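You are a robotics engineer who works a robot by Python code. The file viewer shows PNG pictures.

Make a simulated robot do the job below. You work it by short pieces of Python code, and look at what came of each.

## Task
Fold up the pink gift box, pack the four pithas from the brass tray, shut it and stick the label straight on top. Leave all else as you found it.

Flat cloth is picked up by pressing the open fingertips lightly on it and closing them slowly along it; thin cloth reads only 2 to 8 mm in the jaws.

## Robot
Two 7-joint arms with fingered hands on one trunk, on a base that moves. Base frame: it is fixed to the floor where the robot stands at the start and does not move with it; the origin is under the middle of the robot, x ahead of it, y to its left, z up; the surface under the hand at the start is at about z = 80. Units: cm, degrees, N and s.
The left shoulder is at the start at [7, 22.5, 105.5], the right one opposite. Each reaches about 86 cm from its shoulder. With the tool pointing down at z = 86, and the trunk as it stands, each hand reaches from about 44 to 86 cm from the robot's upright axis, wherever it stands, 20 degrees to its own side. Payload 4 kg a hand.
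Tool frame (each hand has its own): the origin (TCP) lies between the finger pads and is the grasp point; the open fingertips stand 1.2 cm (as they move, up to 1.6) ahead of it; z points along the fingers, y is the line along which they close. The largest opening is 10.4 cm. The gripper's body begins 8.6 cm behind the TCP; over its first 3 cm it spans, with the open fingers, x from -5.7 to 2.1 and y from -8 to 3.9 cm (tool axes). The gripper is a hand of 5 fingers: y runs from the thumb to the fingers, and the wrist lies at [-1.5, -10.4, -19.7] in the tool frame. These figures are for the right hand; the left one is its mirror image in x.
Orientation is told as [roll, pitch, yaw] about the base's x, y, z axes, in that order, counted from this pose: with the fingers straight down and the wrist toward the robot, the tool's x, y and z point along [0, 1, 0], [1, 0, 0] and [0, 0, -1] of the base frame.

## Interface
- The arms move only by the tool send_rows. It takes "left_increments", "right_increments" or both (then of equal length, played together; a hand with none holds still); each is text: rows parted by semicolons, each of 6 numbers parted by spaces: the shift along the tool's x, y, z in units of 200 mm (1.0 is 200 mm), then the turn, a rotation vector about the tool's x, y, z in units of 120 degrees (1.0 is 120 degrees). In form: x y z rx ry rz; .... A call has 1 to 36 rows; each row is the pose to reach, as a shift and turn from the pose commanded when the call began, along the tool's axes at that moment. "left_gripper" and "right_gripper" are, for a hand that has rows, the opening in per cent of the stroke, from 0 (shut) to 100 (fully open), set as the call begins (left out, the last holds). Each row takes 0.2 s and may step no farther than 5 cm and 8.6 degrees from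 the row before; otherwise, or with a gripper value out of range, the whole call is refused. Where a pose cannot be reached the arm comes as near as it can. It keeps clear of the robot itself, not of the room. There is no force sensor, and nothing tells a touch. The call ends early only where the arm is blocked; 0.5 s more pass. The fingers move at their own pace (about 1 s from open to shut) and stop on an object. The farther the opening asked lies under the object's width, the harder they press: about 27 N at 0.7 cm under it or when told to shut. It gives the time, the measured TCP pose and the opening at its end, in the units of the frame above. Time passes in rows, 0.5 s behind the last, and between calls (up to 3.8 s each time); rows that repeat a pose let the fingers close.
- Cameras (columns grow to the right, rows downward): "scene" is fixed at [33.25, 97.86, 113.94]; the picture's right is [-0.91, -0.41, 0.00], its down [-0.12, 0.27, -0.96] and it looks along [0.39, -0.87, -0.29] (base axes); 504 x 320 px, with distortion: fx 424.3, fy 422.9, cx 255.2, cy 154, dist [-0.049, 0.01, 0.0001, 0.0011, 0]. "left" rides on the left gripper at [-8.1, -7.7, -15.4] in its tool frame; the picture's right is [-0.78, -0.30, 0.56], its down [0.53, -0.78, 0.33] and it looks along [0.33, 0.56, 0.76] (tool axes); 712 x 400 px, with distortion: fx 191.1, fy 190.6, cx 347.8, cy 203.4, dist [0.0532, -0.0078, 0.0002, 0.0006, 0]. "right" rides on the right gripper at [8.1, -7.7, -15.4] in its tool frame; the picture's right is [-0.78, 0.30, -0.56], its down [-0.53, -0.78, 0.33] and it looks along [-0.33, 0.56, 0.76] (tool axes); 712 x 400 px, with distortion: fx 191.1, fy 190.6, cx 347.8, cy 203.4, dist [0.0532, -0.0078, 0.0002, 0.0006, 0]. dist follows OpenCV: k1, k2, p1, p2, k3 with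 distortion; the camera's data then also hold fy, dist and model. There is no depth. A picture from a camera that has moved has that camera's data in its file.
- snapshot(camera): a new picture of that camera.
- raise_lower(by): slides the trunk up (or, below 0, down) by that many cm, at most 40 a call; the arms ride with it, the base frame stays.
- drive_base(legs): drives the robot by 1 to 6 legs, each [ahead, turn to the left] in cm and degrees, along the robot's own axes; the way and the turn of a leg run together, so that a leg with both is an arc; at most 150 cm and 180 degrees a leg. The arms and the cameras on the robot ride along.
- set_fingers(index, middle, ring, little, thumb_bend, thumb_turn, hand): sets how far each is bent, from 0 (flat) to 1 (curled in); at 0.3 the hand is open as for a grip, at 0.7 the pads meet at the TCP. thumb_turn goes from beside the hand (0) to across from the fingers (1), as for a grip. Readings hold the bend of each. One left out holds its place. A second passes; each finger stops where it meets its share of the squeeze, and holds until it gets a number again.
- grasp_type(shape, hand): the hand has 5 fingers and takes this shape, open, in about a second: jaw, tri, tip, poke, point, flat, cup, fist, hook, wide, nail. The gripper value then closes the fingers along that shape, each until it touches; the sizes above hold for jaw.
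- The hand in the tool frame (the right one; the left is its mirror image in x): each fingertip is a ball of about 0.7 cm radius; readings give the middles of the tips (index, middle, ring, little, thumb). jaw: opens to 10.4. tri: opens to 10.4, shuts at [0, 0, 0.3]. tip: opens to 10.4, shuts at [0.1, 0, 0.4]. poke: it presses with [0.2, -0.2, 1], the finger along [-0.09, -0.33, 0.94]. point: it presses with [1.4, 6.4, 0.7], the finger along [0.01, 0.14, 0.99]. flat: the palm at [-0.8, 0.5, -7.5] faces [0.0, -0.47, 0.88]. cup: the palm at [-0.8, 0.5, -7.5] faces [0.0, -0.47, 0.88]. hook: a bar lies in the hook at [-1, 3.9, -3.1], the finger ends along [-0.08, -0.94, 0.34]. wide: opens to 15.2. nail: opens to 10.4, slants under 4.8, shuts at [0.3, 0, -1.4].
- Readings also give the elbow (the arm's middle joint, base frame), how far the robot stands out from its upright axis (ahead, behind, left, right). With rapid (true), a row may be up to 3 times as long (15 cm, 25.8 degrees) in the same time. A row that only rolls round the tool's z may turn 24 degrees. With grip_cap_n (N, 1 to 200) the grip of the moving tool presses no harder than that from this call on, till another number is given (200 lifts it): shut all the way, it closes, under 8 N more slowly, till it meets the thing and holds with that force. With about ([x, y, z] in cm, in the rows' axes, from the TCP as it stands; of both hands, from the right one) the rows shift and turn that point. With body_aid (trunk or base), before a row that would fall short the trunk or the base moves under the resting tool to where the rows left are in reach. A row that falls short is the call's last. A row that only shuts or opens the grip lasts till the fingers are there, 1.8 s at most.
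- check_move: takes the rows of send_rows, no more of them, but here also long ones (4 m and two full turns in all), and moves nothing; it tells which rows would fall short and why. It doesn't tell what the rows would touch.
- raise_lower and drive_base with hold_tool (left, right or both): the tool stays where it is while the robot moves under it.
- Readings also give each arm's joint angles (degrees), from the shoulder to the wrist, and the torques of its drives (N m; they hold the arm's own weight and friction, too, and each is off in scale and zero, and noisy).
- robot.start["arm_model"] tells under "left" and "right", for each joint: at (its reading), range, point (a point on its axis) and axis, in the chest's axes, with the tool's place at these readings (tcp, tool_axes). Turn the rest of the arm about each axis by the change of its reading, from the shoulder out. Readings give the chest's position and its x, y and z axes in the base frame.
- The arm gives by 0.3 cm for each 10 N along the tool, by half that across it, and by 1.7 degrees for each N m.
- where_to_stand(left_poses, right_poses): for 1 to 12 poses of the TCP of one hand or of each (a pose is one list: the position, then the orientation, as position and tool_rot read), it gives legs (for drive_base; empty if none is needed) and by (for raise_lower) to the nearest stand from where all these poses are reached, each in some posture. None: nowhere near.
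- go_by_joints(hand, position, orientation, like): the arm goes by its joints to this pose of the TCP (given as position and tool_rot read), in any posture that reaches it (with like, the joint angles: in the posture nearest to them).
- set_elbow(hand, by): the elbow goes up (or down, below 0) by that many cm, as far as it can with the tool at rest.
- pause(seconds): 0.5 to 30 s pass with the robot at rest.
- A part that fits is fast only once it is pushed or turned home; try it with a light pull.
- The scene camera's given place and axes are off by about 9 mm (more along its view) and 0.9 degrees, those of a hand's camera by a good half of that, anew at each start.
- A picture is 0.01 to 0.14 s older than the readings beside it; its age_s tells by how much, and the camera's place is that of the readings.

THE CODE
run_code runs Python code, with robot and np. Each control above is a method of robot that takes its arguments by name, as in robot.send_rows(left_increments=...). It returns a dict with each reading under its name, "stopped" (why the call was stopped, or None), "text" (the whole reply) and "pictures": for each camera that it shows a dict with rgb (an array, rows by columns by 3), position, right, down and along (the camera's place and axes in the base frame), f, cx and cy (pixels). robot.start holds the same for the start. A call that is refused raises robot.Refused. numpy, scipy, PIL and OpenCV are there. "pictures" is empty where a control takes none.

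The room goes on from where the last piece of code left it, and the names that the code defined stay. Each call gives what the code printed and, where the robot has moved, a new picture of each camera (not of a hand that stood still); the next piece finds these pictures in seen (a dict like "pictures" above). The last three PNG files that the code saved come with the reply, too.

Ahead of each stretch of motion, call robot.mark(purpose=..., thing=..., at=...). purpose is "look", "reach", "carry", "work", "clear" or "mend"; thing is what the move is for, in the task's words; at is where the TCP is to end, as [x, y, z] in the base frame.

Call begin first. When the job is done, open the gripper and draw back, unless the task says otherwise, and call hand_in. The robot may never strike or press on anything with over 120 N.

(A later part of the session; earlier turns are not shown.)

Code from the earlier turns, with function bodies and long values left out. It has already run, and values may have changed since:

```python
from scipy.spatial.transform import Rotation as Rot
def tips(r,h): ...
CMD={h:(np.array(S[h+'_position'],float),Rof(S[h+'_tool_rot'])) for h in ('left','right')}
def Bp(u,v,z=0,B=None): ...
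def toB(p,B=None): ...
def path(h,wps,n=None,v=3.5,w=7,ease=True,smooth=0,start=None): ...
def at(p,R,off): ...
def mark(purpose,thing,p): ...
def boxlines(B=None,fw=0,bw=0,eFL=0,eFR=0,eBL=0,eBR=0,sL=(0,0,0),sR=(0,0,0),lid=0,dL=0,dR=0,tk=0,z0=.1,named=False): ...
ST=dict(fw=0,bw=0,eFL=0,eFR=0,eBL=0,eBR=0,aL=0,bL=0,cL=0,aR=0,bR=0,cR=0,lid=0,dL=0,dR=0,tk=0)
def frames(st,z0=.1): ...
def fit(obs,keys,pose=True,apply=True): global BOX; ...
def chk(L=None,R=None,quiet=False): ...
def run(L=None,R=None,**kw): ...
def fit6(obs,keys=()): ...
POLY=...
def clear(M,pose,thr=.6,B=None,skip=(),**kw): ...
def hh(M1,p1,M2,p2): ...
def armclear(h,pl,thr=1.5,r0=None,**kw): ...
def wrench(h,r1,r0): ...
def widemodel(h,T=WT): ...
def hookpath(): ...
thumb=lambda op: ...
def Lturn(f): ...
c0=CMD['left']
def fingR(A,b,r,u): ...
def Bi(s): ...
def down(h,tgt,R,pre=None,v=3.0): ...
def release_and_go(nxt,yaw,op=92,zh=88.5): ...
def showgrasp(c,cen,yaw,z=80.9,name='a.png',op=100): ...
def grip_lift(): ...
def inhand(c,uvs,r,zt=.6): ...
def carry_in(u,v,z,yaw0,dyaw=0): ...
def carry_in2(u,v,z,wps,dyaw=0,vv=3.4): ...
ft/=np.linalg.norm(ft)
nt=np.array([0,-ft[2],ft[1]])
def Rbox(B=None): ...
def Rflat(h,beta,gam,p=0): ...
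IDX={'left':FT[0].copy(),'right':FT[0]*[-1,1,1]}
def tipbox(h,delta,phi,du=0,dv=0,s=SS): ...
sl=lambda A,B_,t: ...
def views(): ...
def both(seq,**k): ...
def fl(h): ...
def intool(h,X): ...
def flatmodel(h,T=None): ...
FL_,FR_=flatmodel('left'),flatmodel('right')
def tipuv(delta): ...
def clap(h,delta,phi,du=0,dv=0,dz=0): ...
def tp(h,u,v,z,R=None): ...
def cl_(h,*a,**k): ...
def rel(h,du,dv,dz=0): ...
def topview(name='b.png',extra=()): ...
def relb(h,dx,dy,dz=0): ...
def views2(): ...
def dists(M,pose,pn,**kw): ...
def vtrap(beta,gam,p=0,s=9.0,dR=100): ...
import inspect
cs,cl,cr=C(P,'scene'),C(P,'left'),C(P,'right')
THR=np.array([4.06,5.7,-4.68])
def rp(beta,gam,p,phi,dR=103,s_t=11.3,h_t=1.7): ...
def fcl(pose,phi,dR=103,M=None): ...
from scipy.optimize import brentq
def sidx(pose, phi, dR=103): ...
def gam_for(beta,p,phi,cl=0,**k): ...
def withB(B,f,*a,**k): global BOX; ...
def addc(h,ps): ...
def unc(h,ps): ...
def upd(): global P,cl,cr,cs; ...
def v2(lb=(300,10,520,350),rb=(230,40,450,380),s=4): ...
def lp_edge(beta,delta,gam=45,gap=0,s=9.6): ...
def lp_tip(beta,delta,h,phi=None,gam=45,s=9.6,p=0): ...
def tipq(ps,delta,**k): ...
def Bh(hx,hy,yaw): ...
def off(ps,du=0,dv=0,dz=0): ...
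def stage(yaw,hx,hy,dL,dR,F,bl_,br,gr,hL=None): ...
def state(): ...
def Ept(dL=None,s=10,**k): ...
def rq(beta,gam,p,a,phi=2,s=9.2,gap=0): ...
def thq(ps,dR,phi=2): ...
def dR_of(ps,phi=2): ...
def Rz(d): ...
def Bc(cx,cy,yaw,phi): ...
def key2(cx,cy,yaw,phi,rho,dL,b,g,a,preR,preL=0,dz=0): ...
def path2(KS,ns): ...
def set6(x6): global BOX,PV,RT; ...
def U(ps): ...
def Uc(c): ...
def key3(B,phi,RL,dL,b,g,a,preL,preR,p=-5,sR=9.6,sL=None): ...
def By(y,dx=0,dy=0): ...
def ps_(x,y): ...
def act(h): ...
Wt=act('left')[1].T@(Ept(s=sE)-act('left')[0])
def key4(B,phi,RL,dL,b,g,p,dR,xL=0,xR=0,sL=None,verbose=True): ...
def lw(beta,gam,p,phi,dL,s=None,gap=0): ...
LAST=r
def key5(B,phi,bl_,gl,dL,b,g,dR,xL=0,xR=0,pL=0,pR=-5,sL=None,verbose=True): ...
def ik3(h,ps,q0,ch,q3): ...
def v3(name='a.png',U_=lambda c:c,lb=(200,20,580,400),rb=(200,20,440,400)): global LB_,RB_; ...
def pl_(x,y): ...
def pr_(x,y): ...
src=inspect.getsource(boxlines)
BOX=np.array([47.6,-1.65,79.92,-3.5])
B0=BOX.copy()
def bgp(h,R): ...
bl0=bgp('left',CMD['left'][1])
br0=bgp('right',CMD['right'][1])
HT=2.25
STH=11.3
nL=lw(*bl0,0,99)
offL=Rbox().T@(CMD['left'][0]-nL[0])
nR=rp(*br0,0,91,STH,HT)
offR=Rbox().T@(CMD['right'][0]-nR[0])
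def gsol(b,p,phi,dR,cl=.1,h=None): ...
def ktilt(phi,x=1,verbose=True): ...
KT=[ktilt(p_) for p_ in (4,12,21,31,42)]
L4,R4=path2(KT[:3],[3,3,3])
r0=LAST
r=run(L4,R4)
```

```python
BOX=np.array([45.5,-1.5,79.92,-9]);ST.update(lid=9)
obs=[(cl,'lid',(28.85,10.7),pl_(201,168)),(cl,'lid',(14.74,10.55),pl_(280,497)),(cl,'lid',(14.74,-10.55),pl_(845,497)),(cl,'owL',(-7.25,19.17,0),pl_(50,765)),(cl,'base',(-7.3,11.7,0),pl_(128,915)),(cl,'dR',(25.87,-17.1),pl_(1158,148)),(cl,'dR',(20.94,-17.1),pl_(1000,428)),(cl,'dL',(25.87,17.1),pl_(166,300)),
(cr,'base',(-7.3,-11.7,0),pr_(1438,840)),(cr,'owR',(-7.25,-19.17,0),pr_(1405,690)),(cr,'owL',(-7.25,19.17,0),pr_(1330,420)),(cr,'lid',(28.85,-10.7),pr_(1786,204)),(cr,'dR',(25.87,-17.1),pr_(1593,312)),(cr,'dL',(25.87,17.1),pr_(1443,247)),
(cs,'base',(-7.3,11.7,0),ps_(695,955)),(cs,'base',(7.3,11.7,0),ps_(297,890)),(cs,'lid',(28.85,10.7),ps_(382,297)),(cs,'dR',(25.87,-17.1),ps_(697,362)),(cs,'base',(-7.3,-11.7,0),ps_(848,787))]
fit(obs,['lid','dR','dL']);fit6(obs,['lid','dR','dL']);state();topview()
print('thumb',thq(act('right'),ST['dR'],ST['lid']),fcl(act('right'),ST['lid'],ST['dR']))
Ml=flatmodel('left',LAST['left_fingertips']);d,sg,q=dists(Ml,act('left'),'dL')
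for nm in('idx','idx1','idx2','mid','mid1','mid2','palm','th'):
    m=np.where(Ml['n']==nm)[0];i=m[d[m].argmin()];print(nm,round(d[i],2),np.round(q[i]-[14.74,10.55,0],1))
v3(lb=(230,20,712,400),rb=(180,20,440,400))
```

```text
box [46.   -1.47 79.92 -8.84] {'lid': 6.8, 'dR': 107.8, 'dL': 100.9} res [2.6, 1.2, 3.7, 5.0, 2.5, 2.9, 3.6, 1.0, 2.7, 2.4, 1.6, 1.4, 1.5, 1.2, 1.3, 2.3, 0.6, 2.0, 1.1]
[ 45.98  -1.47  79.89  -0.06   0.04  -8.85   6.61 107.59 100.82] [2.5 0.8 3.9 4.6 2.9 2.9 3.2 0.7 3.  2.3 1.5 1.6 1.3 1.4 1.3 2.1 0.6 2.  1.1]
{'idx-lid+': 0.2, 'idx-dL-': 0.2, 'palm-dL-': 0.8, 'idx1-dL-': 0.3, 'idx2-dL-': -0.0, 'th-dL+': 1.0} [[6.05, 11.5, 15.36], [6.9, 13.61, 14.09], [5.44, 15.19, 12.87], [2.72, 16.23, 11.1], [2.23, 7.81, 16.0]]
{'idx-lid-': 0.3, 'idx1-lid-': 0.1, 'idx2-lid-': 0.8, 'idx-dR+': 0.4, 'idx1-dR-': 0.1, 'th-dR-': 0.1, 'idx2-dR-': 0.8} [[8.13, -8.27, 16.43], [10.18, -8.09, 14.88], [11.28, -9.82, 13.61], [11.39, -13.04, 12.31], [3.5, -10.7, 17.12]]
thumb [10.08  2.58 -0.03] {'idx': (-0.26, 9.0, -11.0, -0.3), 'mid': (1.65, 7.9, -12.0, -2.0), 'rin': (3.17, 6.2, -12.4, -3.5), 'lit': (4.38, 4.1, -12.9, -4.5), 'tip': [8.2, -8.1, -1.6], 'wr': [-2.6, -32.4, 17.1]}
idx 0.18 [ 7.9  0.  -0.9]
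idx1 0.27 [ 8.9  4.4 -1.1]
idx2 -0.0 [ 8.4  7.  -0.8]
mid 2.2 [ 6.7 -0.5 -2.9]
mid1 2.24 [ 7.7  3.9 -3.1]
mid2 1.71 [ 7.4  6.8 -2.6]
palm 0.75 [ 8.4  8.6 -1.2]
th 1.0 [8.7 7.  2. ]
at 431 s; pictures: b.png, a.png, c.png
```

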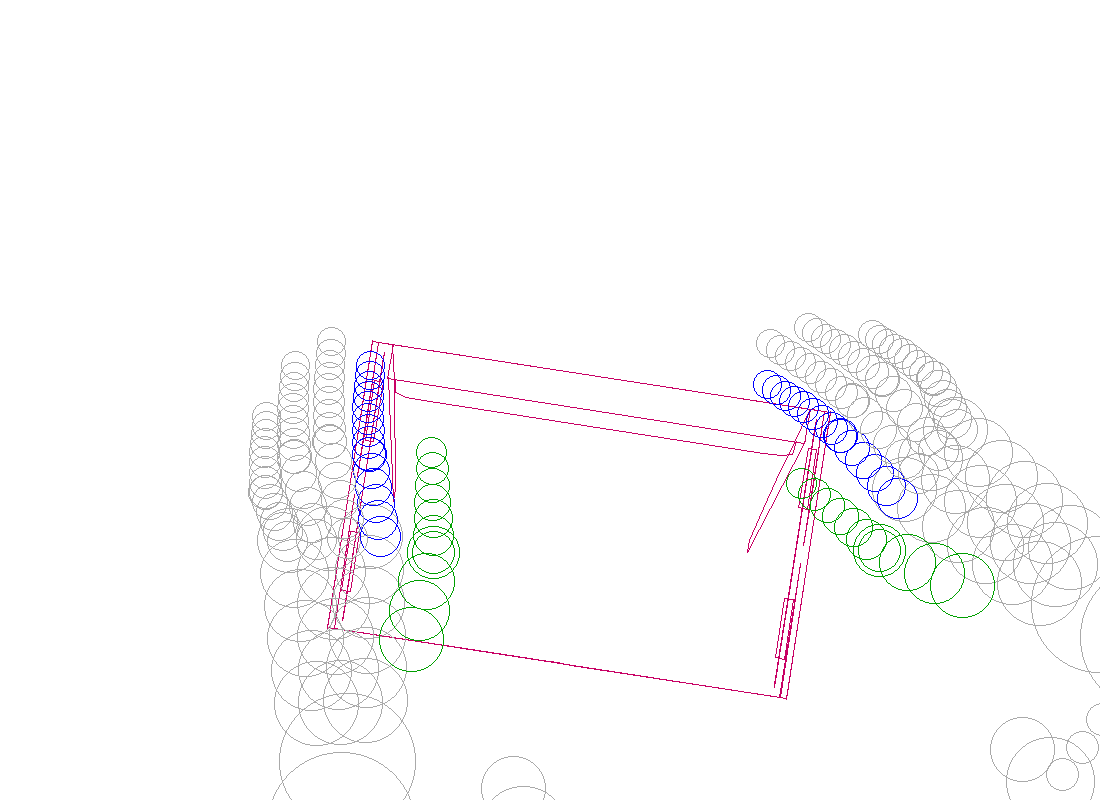

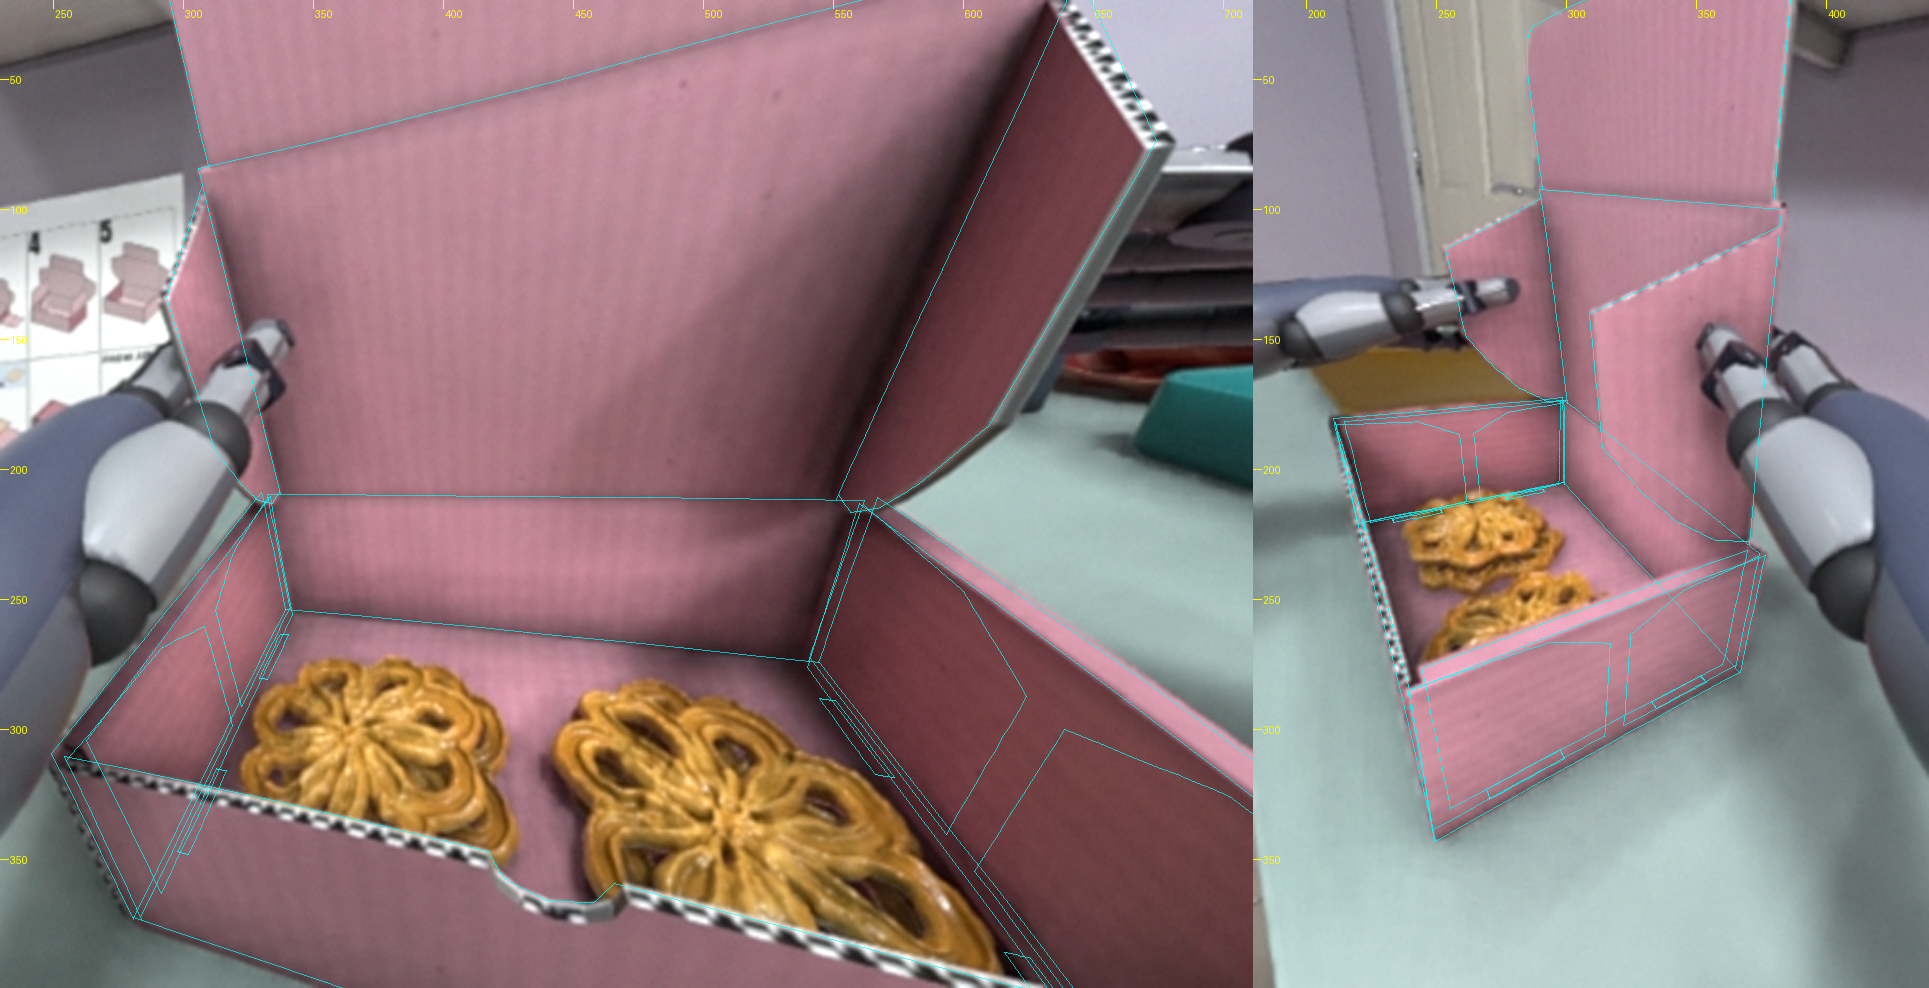

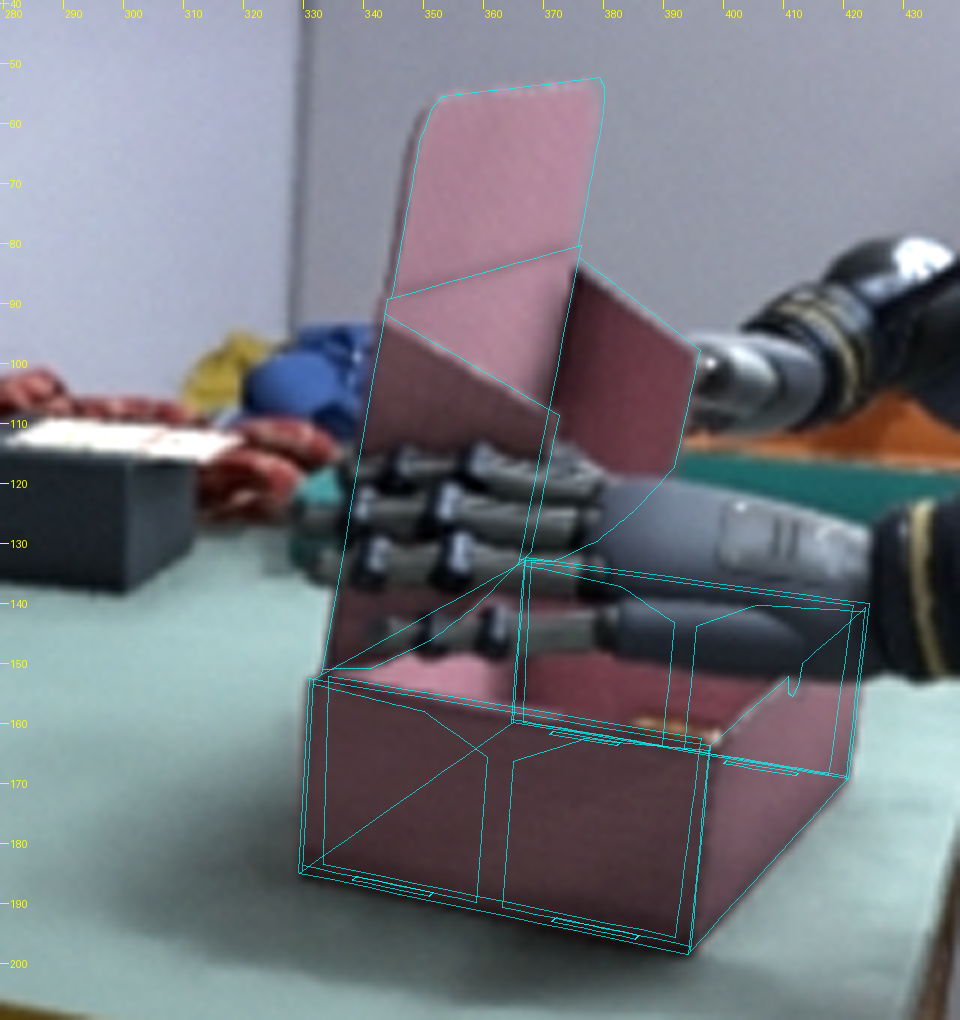

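```python
B0=BOX.copy();phi0=ST['lid']
bl0=bgp('left',CMD['left'][1]);br0=bgp('right',CMD['right'][1]);print(np.round(bl0,1),np.round(br0,1))
STH=10.1
FRd=flatmodel('right',np.array([[1.17,9.84,-2.89],[-1.05,10.62,-1.86],[-3.29,9.84,-2.3],[-5.5,7.56,-3.7],[3.95,5.64,-4.72]]))
FR_0=FR_;FR_=FRd
for dR,h in ((108,2.58),(120,2.4),(130,2.3),(138,2.3),(138,2.1)):
    ps=rp(*br0,phi0,dR,STH,h);print(dR,h,round(sidx(ps,phi0,dR),2),np.round(Rbox().T@(ps[0]-act('right')[0]),2),clear(FR_,ps,.8,dR=dR))
HT=2.3
for b,p in ((55,-5),(55,-12),(50,-10)):
    for phi in (7,20,32,45,55):
        g=gsol(b,p,phi,138,-.05);ps=rp(b,g,p,phi,138,STH,HT);print(b,p,phi,round(g),round(sidx(ps,phi,138),2),{k:v for k,v in clear(FR_,ps,.8,lid=phi,dR=138).items() if not k.startswith('idx')},fcl(ps,phi,138)['idx'],fcl(ps,phi,138)['wr'])
```

```text
[-15.8  59.5  -7. ] [55.3 57.3 -5. ]
108 2.58 0.04 [ 0.01 -0.04  0.02] {'idx-lid-': 0.3, 'idx1-lid-': 0.1, 'idx2-lid-': 0.8, 'idx-dR+': 0.4, 'idx1-dR-': 0.1, 'th-dR-': 0.1, 'idx2-dR-': 0.8}
120 2.4 -0.01 [0.23 0.43 0.05] {'idx-lid-': 0.6, 'idx1-lid-': -0.0, 'idx2-lid-': 0.3, 'idx1-dR+': 0.0, 'th-dR-': 0.0, 'idx2-dR-': 0.3}
130 2.3 -0.05 [0.43 0.79 0.07] {'idx-lid-': 0.8, 'idx1-lid-': -0.0, 'idx2-lid-': 0.1, 'idx1-dR+': -0.0, 'th-dR-': 0.0, 'idx2-dR-': 0.1}
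138 2.3 -0.09 [0.56 1.1  0.09] {'idx1-lid-': -0.0, 'idx2-lid-': -0.1, 'idx1-dR+': -0.0, 'th-dR-': 0.0, 'idx2-dR+': -0.1}
138 2.1 0.11 [0.7  0.96 0.1 ] {'idx1-lid-': 0.2, 'idx2-lid-': 0.1, 'idx1-dR+': 0.2, 'th-dR-': 0.0, 'idx2-dR+': 0.1}
55 -5 7 68 -0.05 {'th-dR-': 0.0} (-0.04, 10.2, -11.2, -0.6) [-2.5, -31.2, 18.5]
55 -5 20 75 -0.06 {'th-dR-': 0.0} (-0.04, 10.0, -11.1, -0.6) [-5.1, -31.0, 18.4]
55 -5 32 88 -0.07 {'th-dR-': 0.0} (-0.06, 10.1, -11.0, -0.6) [-7.7, -30.5, 18.5]
55 -5 45 104 -0.06 {'th-dR-': 0.0} (-0.05, 10.3, -10.8, -0.8) [-10.6, -29.6, 18.1]
55 -5 55 106 -0.05 {'th-dR-': 0.0} (-0.04, 9.9, -10.7, -0.8) [-11.7, -29.4, 16.6]
55 -12 7 63 -0.05 {'th-dR-': 0.0} (-0.04, 9.9, -11.2, -0.6) [-2.3, -31.2, 15.3]
55 -12 20 70 -0.05 {'th-dR-': 0.0} (-0.04, 9.7, -11.2, -0.5) [-4.8, -31.1, 15.2]
55 -12 32 79 -0.05 {'th-dR-': 0.0} (-0.04, 9.7, -11.2, -0.5) [-7.1, -30.9, 14.9]
55 -12 45 95 -0.06 {'th-dR-': 0.0} (-0.05, 9.9, -11.1, -0.6) [-10.0, -30.4, 14.7]
55 -12 55 106 -0.07 {'th-dR-': 0.0} (-0.06, 10.0, -11.0, -0.7) [-11.9, -29.8, 13.9]
50 -10 7 56 -0.05 {'th-dR-': 0.0} (-0.04, 9.5, -10.9, -0.7) [-3.9, -30.6, 15.1]
50 -10 20 68 -0.05 {'th-dR-': 0.0} (-0.04, 9.5, -11.0, -0.7) [-6.6, -30.5, 15.7]
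50 -10 32 79 -0.05 {'th-dR-': 0.0} (-0.04, 9.5, -11.0, -0.7) [-9.0, -30.2, 15.6]
50 -10 45 91 -0.05 {'th-dR-': 0.0} (-0.04, 9.5, -10.9, -0.7) [-11.4, -29.7, 15.0]
50 -10 55 100 -0.06 {'th-dR-': 0.0} (-0.04, 9.8, -11.2, -0.5) [-13.0, -29.2, 14.2]
at 431 s; pictures: none, as the robot has not moved
```

```python
r0=LAST
Lq=off(CMD['left'],0,-.55);Rq=off(CMD['right'],.55,1.1+.55,.05)
mark('mend','lid of the pink gift box: take a firmer hold between both hands',Rq[0])
r=run(path('left',[Lq],n=5),path('right',[Rq],n=5))
upd();ST['dR']=135
v3(lb=(230,20,712,400),rb=(180,20,440,400))
print(np.round(wrench('left',r,r0),1),np.round(wrench('right',r,r0),1))
```

```text
t 432.7 chest [-2.1, -0.04, 114.57]
left pos [47.67  5.14 87.9 ] err [-0.09  0.17  0.36] rot err [-0.7  -0.43  1.09] open 0.0 flat elbow [28.27, 40.87, 99.57]
   q [58.2, 37.0, -100.0, 127.4, 155.6, 88.6, -51.9] tq [9.8, -4.05, 4.24, 5.86, -0.91, -1.56, -0.24]
   bend [0.0, 0.0, 0.01, 0.02, 0.7, 0.0] tips [[-0.8, 9.83, -2.57], [1.02, 10.63, -1.87], [3.23, 9.67, -2.44], [5.37, 7.33, -3.24], [-4.02, 5.57, -4.73]]
   tips in box [[6.05, 11.49, 15.22], [6.76, 13.21, 14.21], [5.27, 14.75, 12.97], [2.67, 15.64, 11.21], [2.16, 7.35, 16.16]]
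right pos [ 47.03 -12.39  89.17] err [ 0.03 -0.47  0.15] rot err [ 0.94  0.02 -1.01] open 0.0 flat elbow [10.53, -36.31, 85.29]
   q [7.3, 25.2, -1.7, 110.6, 83.1, -61.5, -15.7] tq [8.0, 2.43, -1.14, 6.02, 1.2, 0.32, -0.54]
   bend [0.0, 0.0, 0.0, 0.0, 0.71, 0.0] tips [[1.07, 9.71, -2.51], [-1.05, 10.62, -1.86], [-3.29, 9.84, -2.3], [-5.5, 7.56, -3.7], [3.64, 5.76, -4.74]]
   tips in box [[8.92, -6.87, 16.23], [11.02, -6.86, 15.07], [12.1, -8.58, 13.77], [12.17, -11.78, 12.42], [4.5, -9.42, 17.26]]
[ -2.4 -11.1  -2.3   0.7  -0.3   0.9] [ 3.4  9.1  0.8 -0.8  0.3  0.4]
at 433 s; pictures: scene, right, left, a.png, c.png
```

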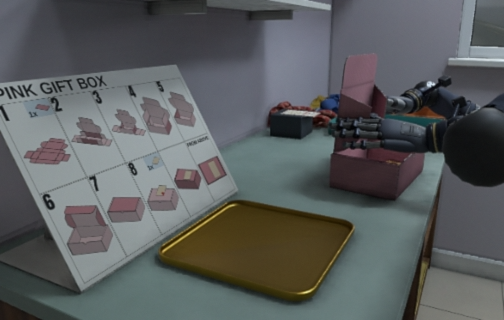

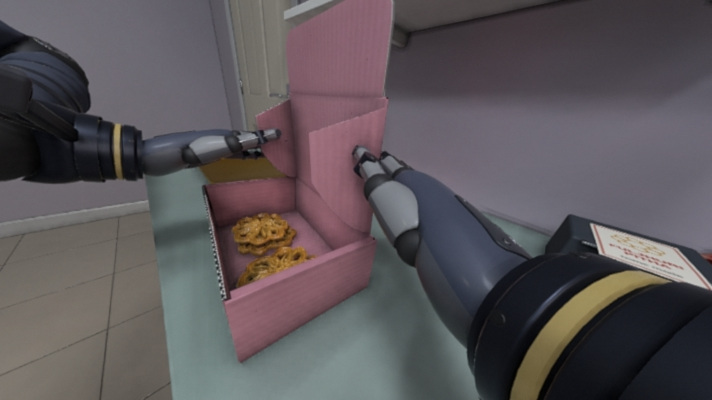

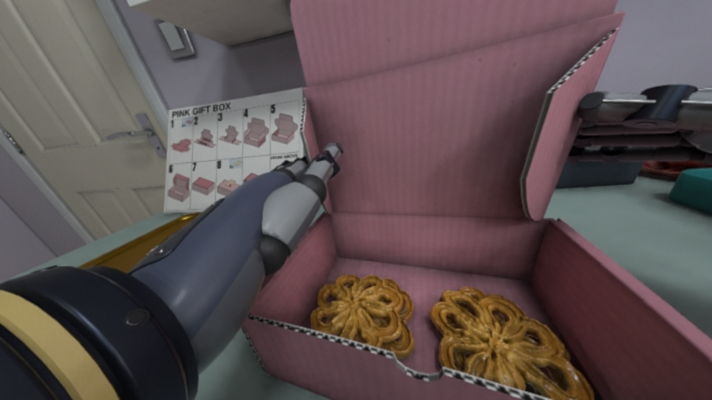

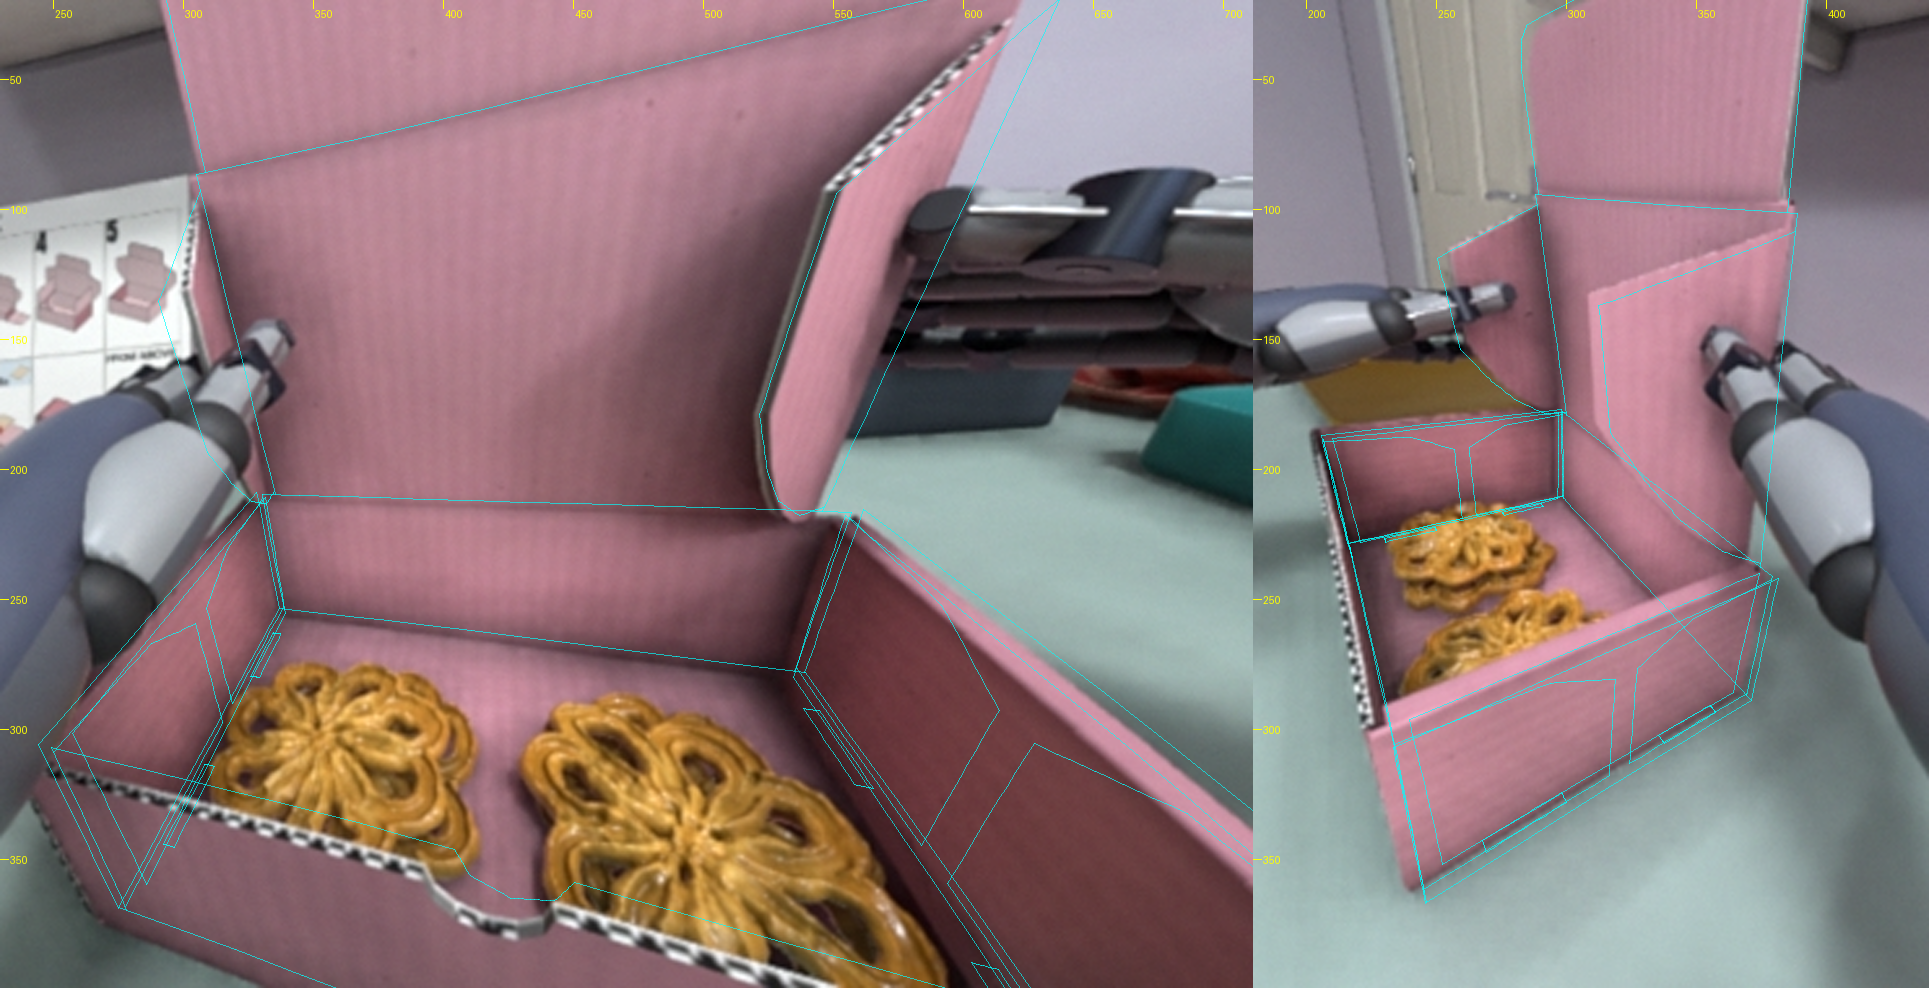

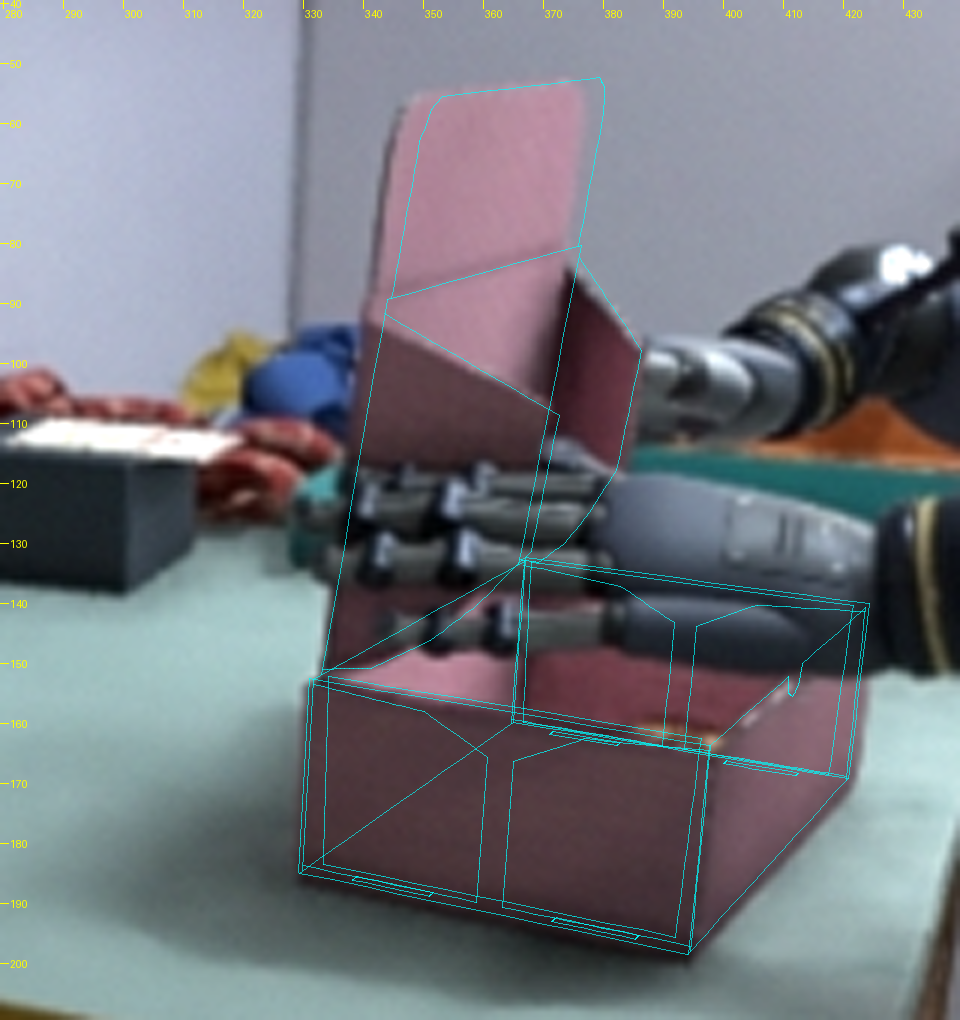

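```python
obs=[(cl,'lid',(28.85,10.7),pl_(188,176)),(cl,'lid',(14.74,10.55),pl_(275,502)),(cl,'lid',(14.74,-10.55),pl_(818,513)),(cl,'owL',(-7.25,19.17,0),pl_(22,765)),(cl,'base',(-7.3,11.7,0),pl_(103,920)),(cl,'dR',(25.87,-17.1),pl_(830,188)),(cl,'dR',(20.94,-17.1),pl_(760,412)),(cl,'dL',(25.87,17.1),pl_(187,290)),
(cr,'base',(-7.3,-11.7,0),pr_(1410,892)),(cr,'owR',(-7.25,-19.17,0),pr_(1366,733)),(cr,'owL',(-7.25,19.17,0),pr_(1310,432)),(cr,'lid',(28.85,-10.7),pr_(1795,203)),(cr,'dR',(25.87,-17.1),pr_(1588,295)),(cr,'dL',(25.87,17.1),pr_(1450,250)),
(cs,'base',(-7.3,11.7,0),ps_(692,957)),(cs,'base',(7.3,11.7,0),ps_(300,882)),(cs,'lid',(28.85,10.7),ps_(367,297)),(cs,'dR',(25.87,-17.1),ps_(640,348)),(cs,'base',(-7.3,-11.7,0),ps_(850,787))]
fit(obs,['lid','dR','dL']);fit6(obs,['lid','dR','dL']);state()
def fq(pn,X,**k):
    F=frames({**ST,**k});q=np.linalg.inv(F[pn])@np.r_[toB(X),1];return np.round([q[0]-14.74,abs(q[1])-10.55,q[2]],2)
tl,tr=tips(LAST,'left'),tips(LAST,'right')
print('L idx tip on flap',fq('dL',tl[0]),'on lid',fq('lid',tl[0]),'R thumb on flap',fq('dR',tr[4]),'R idx on lid',fq('lid',tr[0]))
```

```text
box [45.7  -1.07 79.92 -9.16] {'lid': 4.9, 'dR': 133.5, 'dL': 111.4} res [1.0, 3.3, 1.4, 5.9, 1.4, 1.4, 1.3, 1.2, 5.4, 6.3, 1.9, 2.5, 2.3, 2.0, 1.1, 0.3, 1.7, 0.9, 1.3]
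[ 45.7   -1.13  79.92  -0.67   0.    -9.28   4.57 132.28 112.03] [1.6 2.9 0.3 5.  0.4 3.3 0.5 0.4 5.1 4.4 2.6 0.7 1.  2.3 1.6 0.1 1.2 1.1 1.7]
{'idx-lid+': -0.1, 'idx-dL-': -0.1, 'idx1-dL-': 0.3, 'th-dL+': 0.6, 'idx2-dL-': 0.6} [[6.35, 11.18, 15.22], [7.04, 12.9, 14.21], [5.55, 14.44, 12.97], [2.93, 15.32, 11.21], [2.47, 7.02, 16.16]]
{'idx-lid-': 1.2, 'idx1-lid-': 0.2, 'th-lid+': 0.7, 'idx2-lid-': 0.1, 'idx1-dR+': 0.2, 'th-dR-': -0.4, 'idx2-dR+': 0.2} [[9.32, -7.16, 16.23], [11.41, -7.14, 15.07], [12.5, -8.86, 13.77], [12.59, -12.05, 12.42], [4.91, -9.74, 17.26]]
L idx tip on flap [ 7.67 -0.03 -0.56] on lid [7.67 0.63 0.31] R thumb on flap [ 9.84  1.62 -0.32] R idx on lid [ 8.43 -3.39 -2.74]
at 433 s; pictures: none, as the robot has not moved
```

```python
ST.update(lid=4.8,dR=133,dL=108);B0=BOX.copy();phi0=4.8
HT=1.8;STH=9.84
TLi=np.array([-0.9,9.8,-2.57]);THd=np.array([3.7,5.72,-4.74])
FRd=flatmodel('right',np.array([[1.1,9.75,-2.6],[-1.05,10.62,-1.86],[-3.29,9.84,-2.3],[-5.5,7.56,-3.7],THd]));FR_=FRd
FLd=flatmodel('left',np.array([TLi,[1.02,10.63,-1.87],[3.23,9.67,-2.44],[5.37,7.33,-3.24],[-4.02,5.57,-4.73]]))
def lidrot(X,dphi):
    o=Bp(7.25,0,7.59);ax=Rbox()@[0,-1,0];return o+Rot.from_rotvec(ax*np.radians(dphi)).apply(X-o)
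cL=CMD['left'][0]+CMD['left'][1]@TLi;cR=CMD['right'][0]+CMD['right'][1]@THd
aL=act('left')[0]+act('left')[1]@TLi;aR=act('right')[0]+act('right')[1]@THd
print('cmd-act',Rbox().T@(cL-aL),Rbox().T@(cR-aR))
bl0=bgp('left',CMD['left'][1]);br0=bgp('right',CMD['right'][1]);print(np.round(bl0,1),np.round(br0,1),np.round(bgp('right',act('right')[1]),1))
def kt2(phi,lead,verbose=True):
    t=(phi-phi0)/40;RL=Rflat('left',bl0[0],bl0[1]+4*t,bl0[2]-6*t);pR=br0[2]-7*t
    xl=lidrot(aL,phi-phi0);xr=lidrot(aR,phi-phi0)
    f=lambda g:sidx(at(xr,Rflat('right',br0[0],g,pR),THd),phi,133)-c0
    gs=np.arange(br0[1]-8,125,2.);v=np.array([f(g) for g in gs]);i=np.where(v>0)[0];g=brentq(f,gs[i[0]-1],gs[i[0]]) if len(i) and i[0]>0 else gs[v.argmax()]
    RR=Rflat('right',br0[0],g,pR)
    if verbose: print(phi,'g',round(g),'L',{k:v for k,v in clear(FLd,at(xl,RL,TLi),1.,lid=phi).items() if 'iwL' not in k},'R',{k:v for k,v in clear(FRd,at(xr,RR,THd),1.,lid=phi).items() if 'dR' not in k})
    z=np.array([0,0,-lead]);return at(xl+(cL-aL)+z,RL,TLi),at(xr+(cR-aR)+z,RR,THd)
c0=sidx(at(aR,CMD['right'][1],THd),phi0,133);print('c0',c0)
KT=[kt2(12,.25),kt2(20,.35),kt2(28,.4),kt2(38,.4),kt2(50,.4),kt2(58,.4)]
L4,R4=path2(KT[:5],[3,2.5,2.5,3,3]);chk(L4,R4)
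for k in [(CMD['left'],CMD['right'])]+KT: print(np.round(k[0][0]+k[0][1]@TLi,2),np.round(k[1][0]+k[1][1]@THd,2))
```

```text
cmd-act [ 0.27 -0.33 -0.36] [-0.15  0.61 -0.17]
[-16.2  59.5  -7. ] [55.7 57.3 -5. ] [54.6 56.7 -5.7]
c0 0.15560588496237127
12 g 63 L {'idx-lid+': -0.2, 'idx-dL-': -0.2, 'palm-dL-': 0.9, 'idx1-dL-': 0.1, 'idx2-dL-': 0.2, 'th-dL+': 1.0} R {'idx1-lid-': 0.2, 'th-lid+': 0.7, 'idx2-lid-': 0.2}
20 g 70 L {'idx-lid+': -0.2, 'idx-dL-': -0.2, 'palm-dL-': 0.7, 'idx1-dL-': 0.1, 'idx2-dL-': 0.1, 'th-dL+': 1.0} R {'idx1-lid-': 0.2, 'th-lid+': 0.7, 'idx2-lid-': 0.2}
28 g 77 L {'idx-lid+': -0.2, 'idx-dL-': -0.2, 'palm-dL-': 0.4, 'idx1-dL-': 0.0, 'idx2-dL-': 0.0, 'th-dL+': 1.0} R {'idx1-lid-': 0.2, 'th-lid+': 0.7, 'idx2-lid-': 0.2}
38 g 85 L {'idx-lid+': -0.2, 'idx1-lid+': 0.9, 'idx-dL-': -0.2, 'idx1-dL-': -0.0, 'palm-dL-': 0.2, 'idx2-dL-': -0.2} R {'idx1-lid-': 0.2, 'th-lid+': 0.8, 'idx2-lid-': 0.2}
50 g 96 L {'ring2-fw-': 0.9, 'palm-fw-': 1.0, 'idx-lid+': -0.2, 'idx1-lid+': 0.6, 'ring2-eFL-': 0.9, 'palm-eFL-': 1.0, 'idx-dL-': -0.2, 'idx1-dL-': -0.2, 'palm-dL-': 0.7, 'idx2-dL-': -0.3, 'ring2-owL-': 0.7, 'palm-owL+': 0.9, 'ring2-topL-': 0.8, 'palm-topL-': 0.9} R {'idx-lid-': 1.0, 'idx1-lid-': 0.2, 'th-lid+': 0.8, 'idx2-lid-': 0.2}
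58 g 103 L {'th2-fw-': 0.9, 'ring2-fw-': 0.5, 'palm-fw-': 0.2, 'mid2-fw-': 0.5, 'idx-lid+': -0.2, 'idx1-lid+': 0.4, 'ring2-eFL-': 0.5, 'palm-eFL-': 0.2, 'mid2-eFL+': 0.7, 'idx-dL-': -0.2, 'idx1-dL-': -0.3, 'idx2-dL-': -0.4, 'ring2-owL-': 0.3, 'palm-owL+': 0.1, 'mid2-owL+': 0.7, 'ring2-topL-': 0.4, 'palm-topL-': 0.3, 'mid2-topL-': 0.6} R {'idx-lid-': 0.9, 'idx1-lid-': 0.2, 'th-lid+': 0.8, 'idx2-lid-': 0.2}
15 rows: every row is in reach
[53.95  8.49 94.81] [ 48.87 -10.82  97.03]
[53.01  8.64 94.38] [ 47.69 -10.63  96.4 ]
[51.99  8.8  93.95] [ 46.45 -10.43  95.71]
[51.04  8.96 93.43] [ 45.3  -10.24  94.89]
[49.95  9.13 92.66] [ 44.03 -10.04  93.72]
[48.84  9.31 91.5 ] [42.79 -9.84 92.05]
[48.25  9.41 90.61] [42.17 -9.74 90.81]
at 433 s; pictures: scene
```

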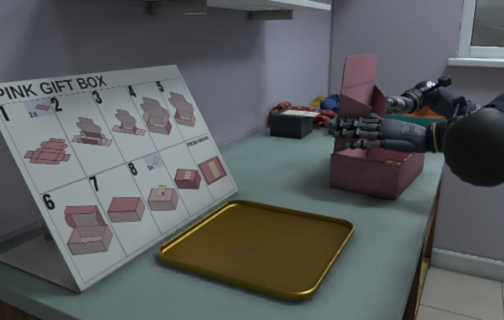

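```python
L4,R4=path2(KT[:3],[3,2.5,2.5])
r0=LAST
mark('work','lid of the pink gift box: bring it down with the dust flaps inside',R4[-1][0])
r=run(L4,R4)
upd()
ST.update(lid=28)
v3(lb=(230,0,712,400),rb=(180,0,440,400))
print(np.round(wrench('left',r,r0),1),np.round(wrench('right',r,r0),1))
```

```text
t 435.2 chest [-2.23, 0.04, 114.6]
left pos [45.14  5.99 85.97] err [-0.15  0.23  0.3 ] rot err [-1.16 -0.87  1.34] open 9.6 flat elbow [27.1, 40.76, 97.98]
   q [54.1, 36.9, -104.1, 127.7, 145.9, 92.9, -51.9] tq [9.71, -3.62, 3.13, 5.27, -0.4, -1.87, -0.41]
   bend [0.0, 0.0, 0.01, 0.03, 0.7, 0.0] tips [[-1.2, 9.74, -2.58], [1.02, 10.63, -1.87], [3.23, 9.67, -2.44], [5.37, 7.33, -3.24], [-4.02, 5.57, -4.73]]
   tips in box [[3.25, 10.92, 13.94], [3.97, 13.08, 12.92], [2.53, 14.66, 11.67], [0.0, 15.6, 9.82], [-0.61, 7.06, 14.32]]
right pos [ 45.61 -13.14  87.36] err [-0.06 -0.39  0.37] rot err [ 1.18 -0.1  -0.54] open 0.0 flat elbow [6.26, -36.53, 85.01]
   q [-1.3, 25.4, -0.7, 118.2, 76.8, -53.2, -30.9] tq [5.45, 3.64, -1.83, 5.0, 0.64, -0.57, -0.68]
   bend [0.0, 0.0, 0.0, 0.0, 0.7, 0.0] tips [[1.07, 9.71, -2.51], [-1.05, 10.62, -1.86], [-3.29, 9.84, -2.3], [-5.5, 7.56, -3.7], [3.87, 5.7, -4.74]]
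   tips in box [[5.82, -7.34, 15.49], [8.17, -7.51, 15.03], [9.5, -9.41, 14.35], [9.81, -12.76, 13.5], [0.94, -9.6, 15.42]]
[ 1.6  1.3 -1.7  0.2  0.1 -0.8] [-4.5 -1.7 -3.5 -0.3 -0.1 -0.3]
at 435 s; pictures: scene, right, left, a.png, c.png
```

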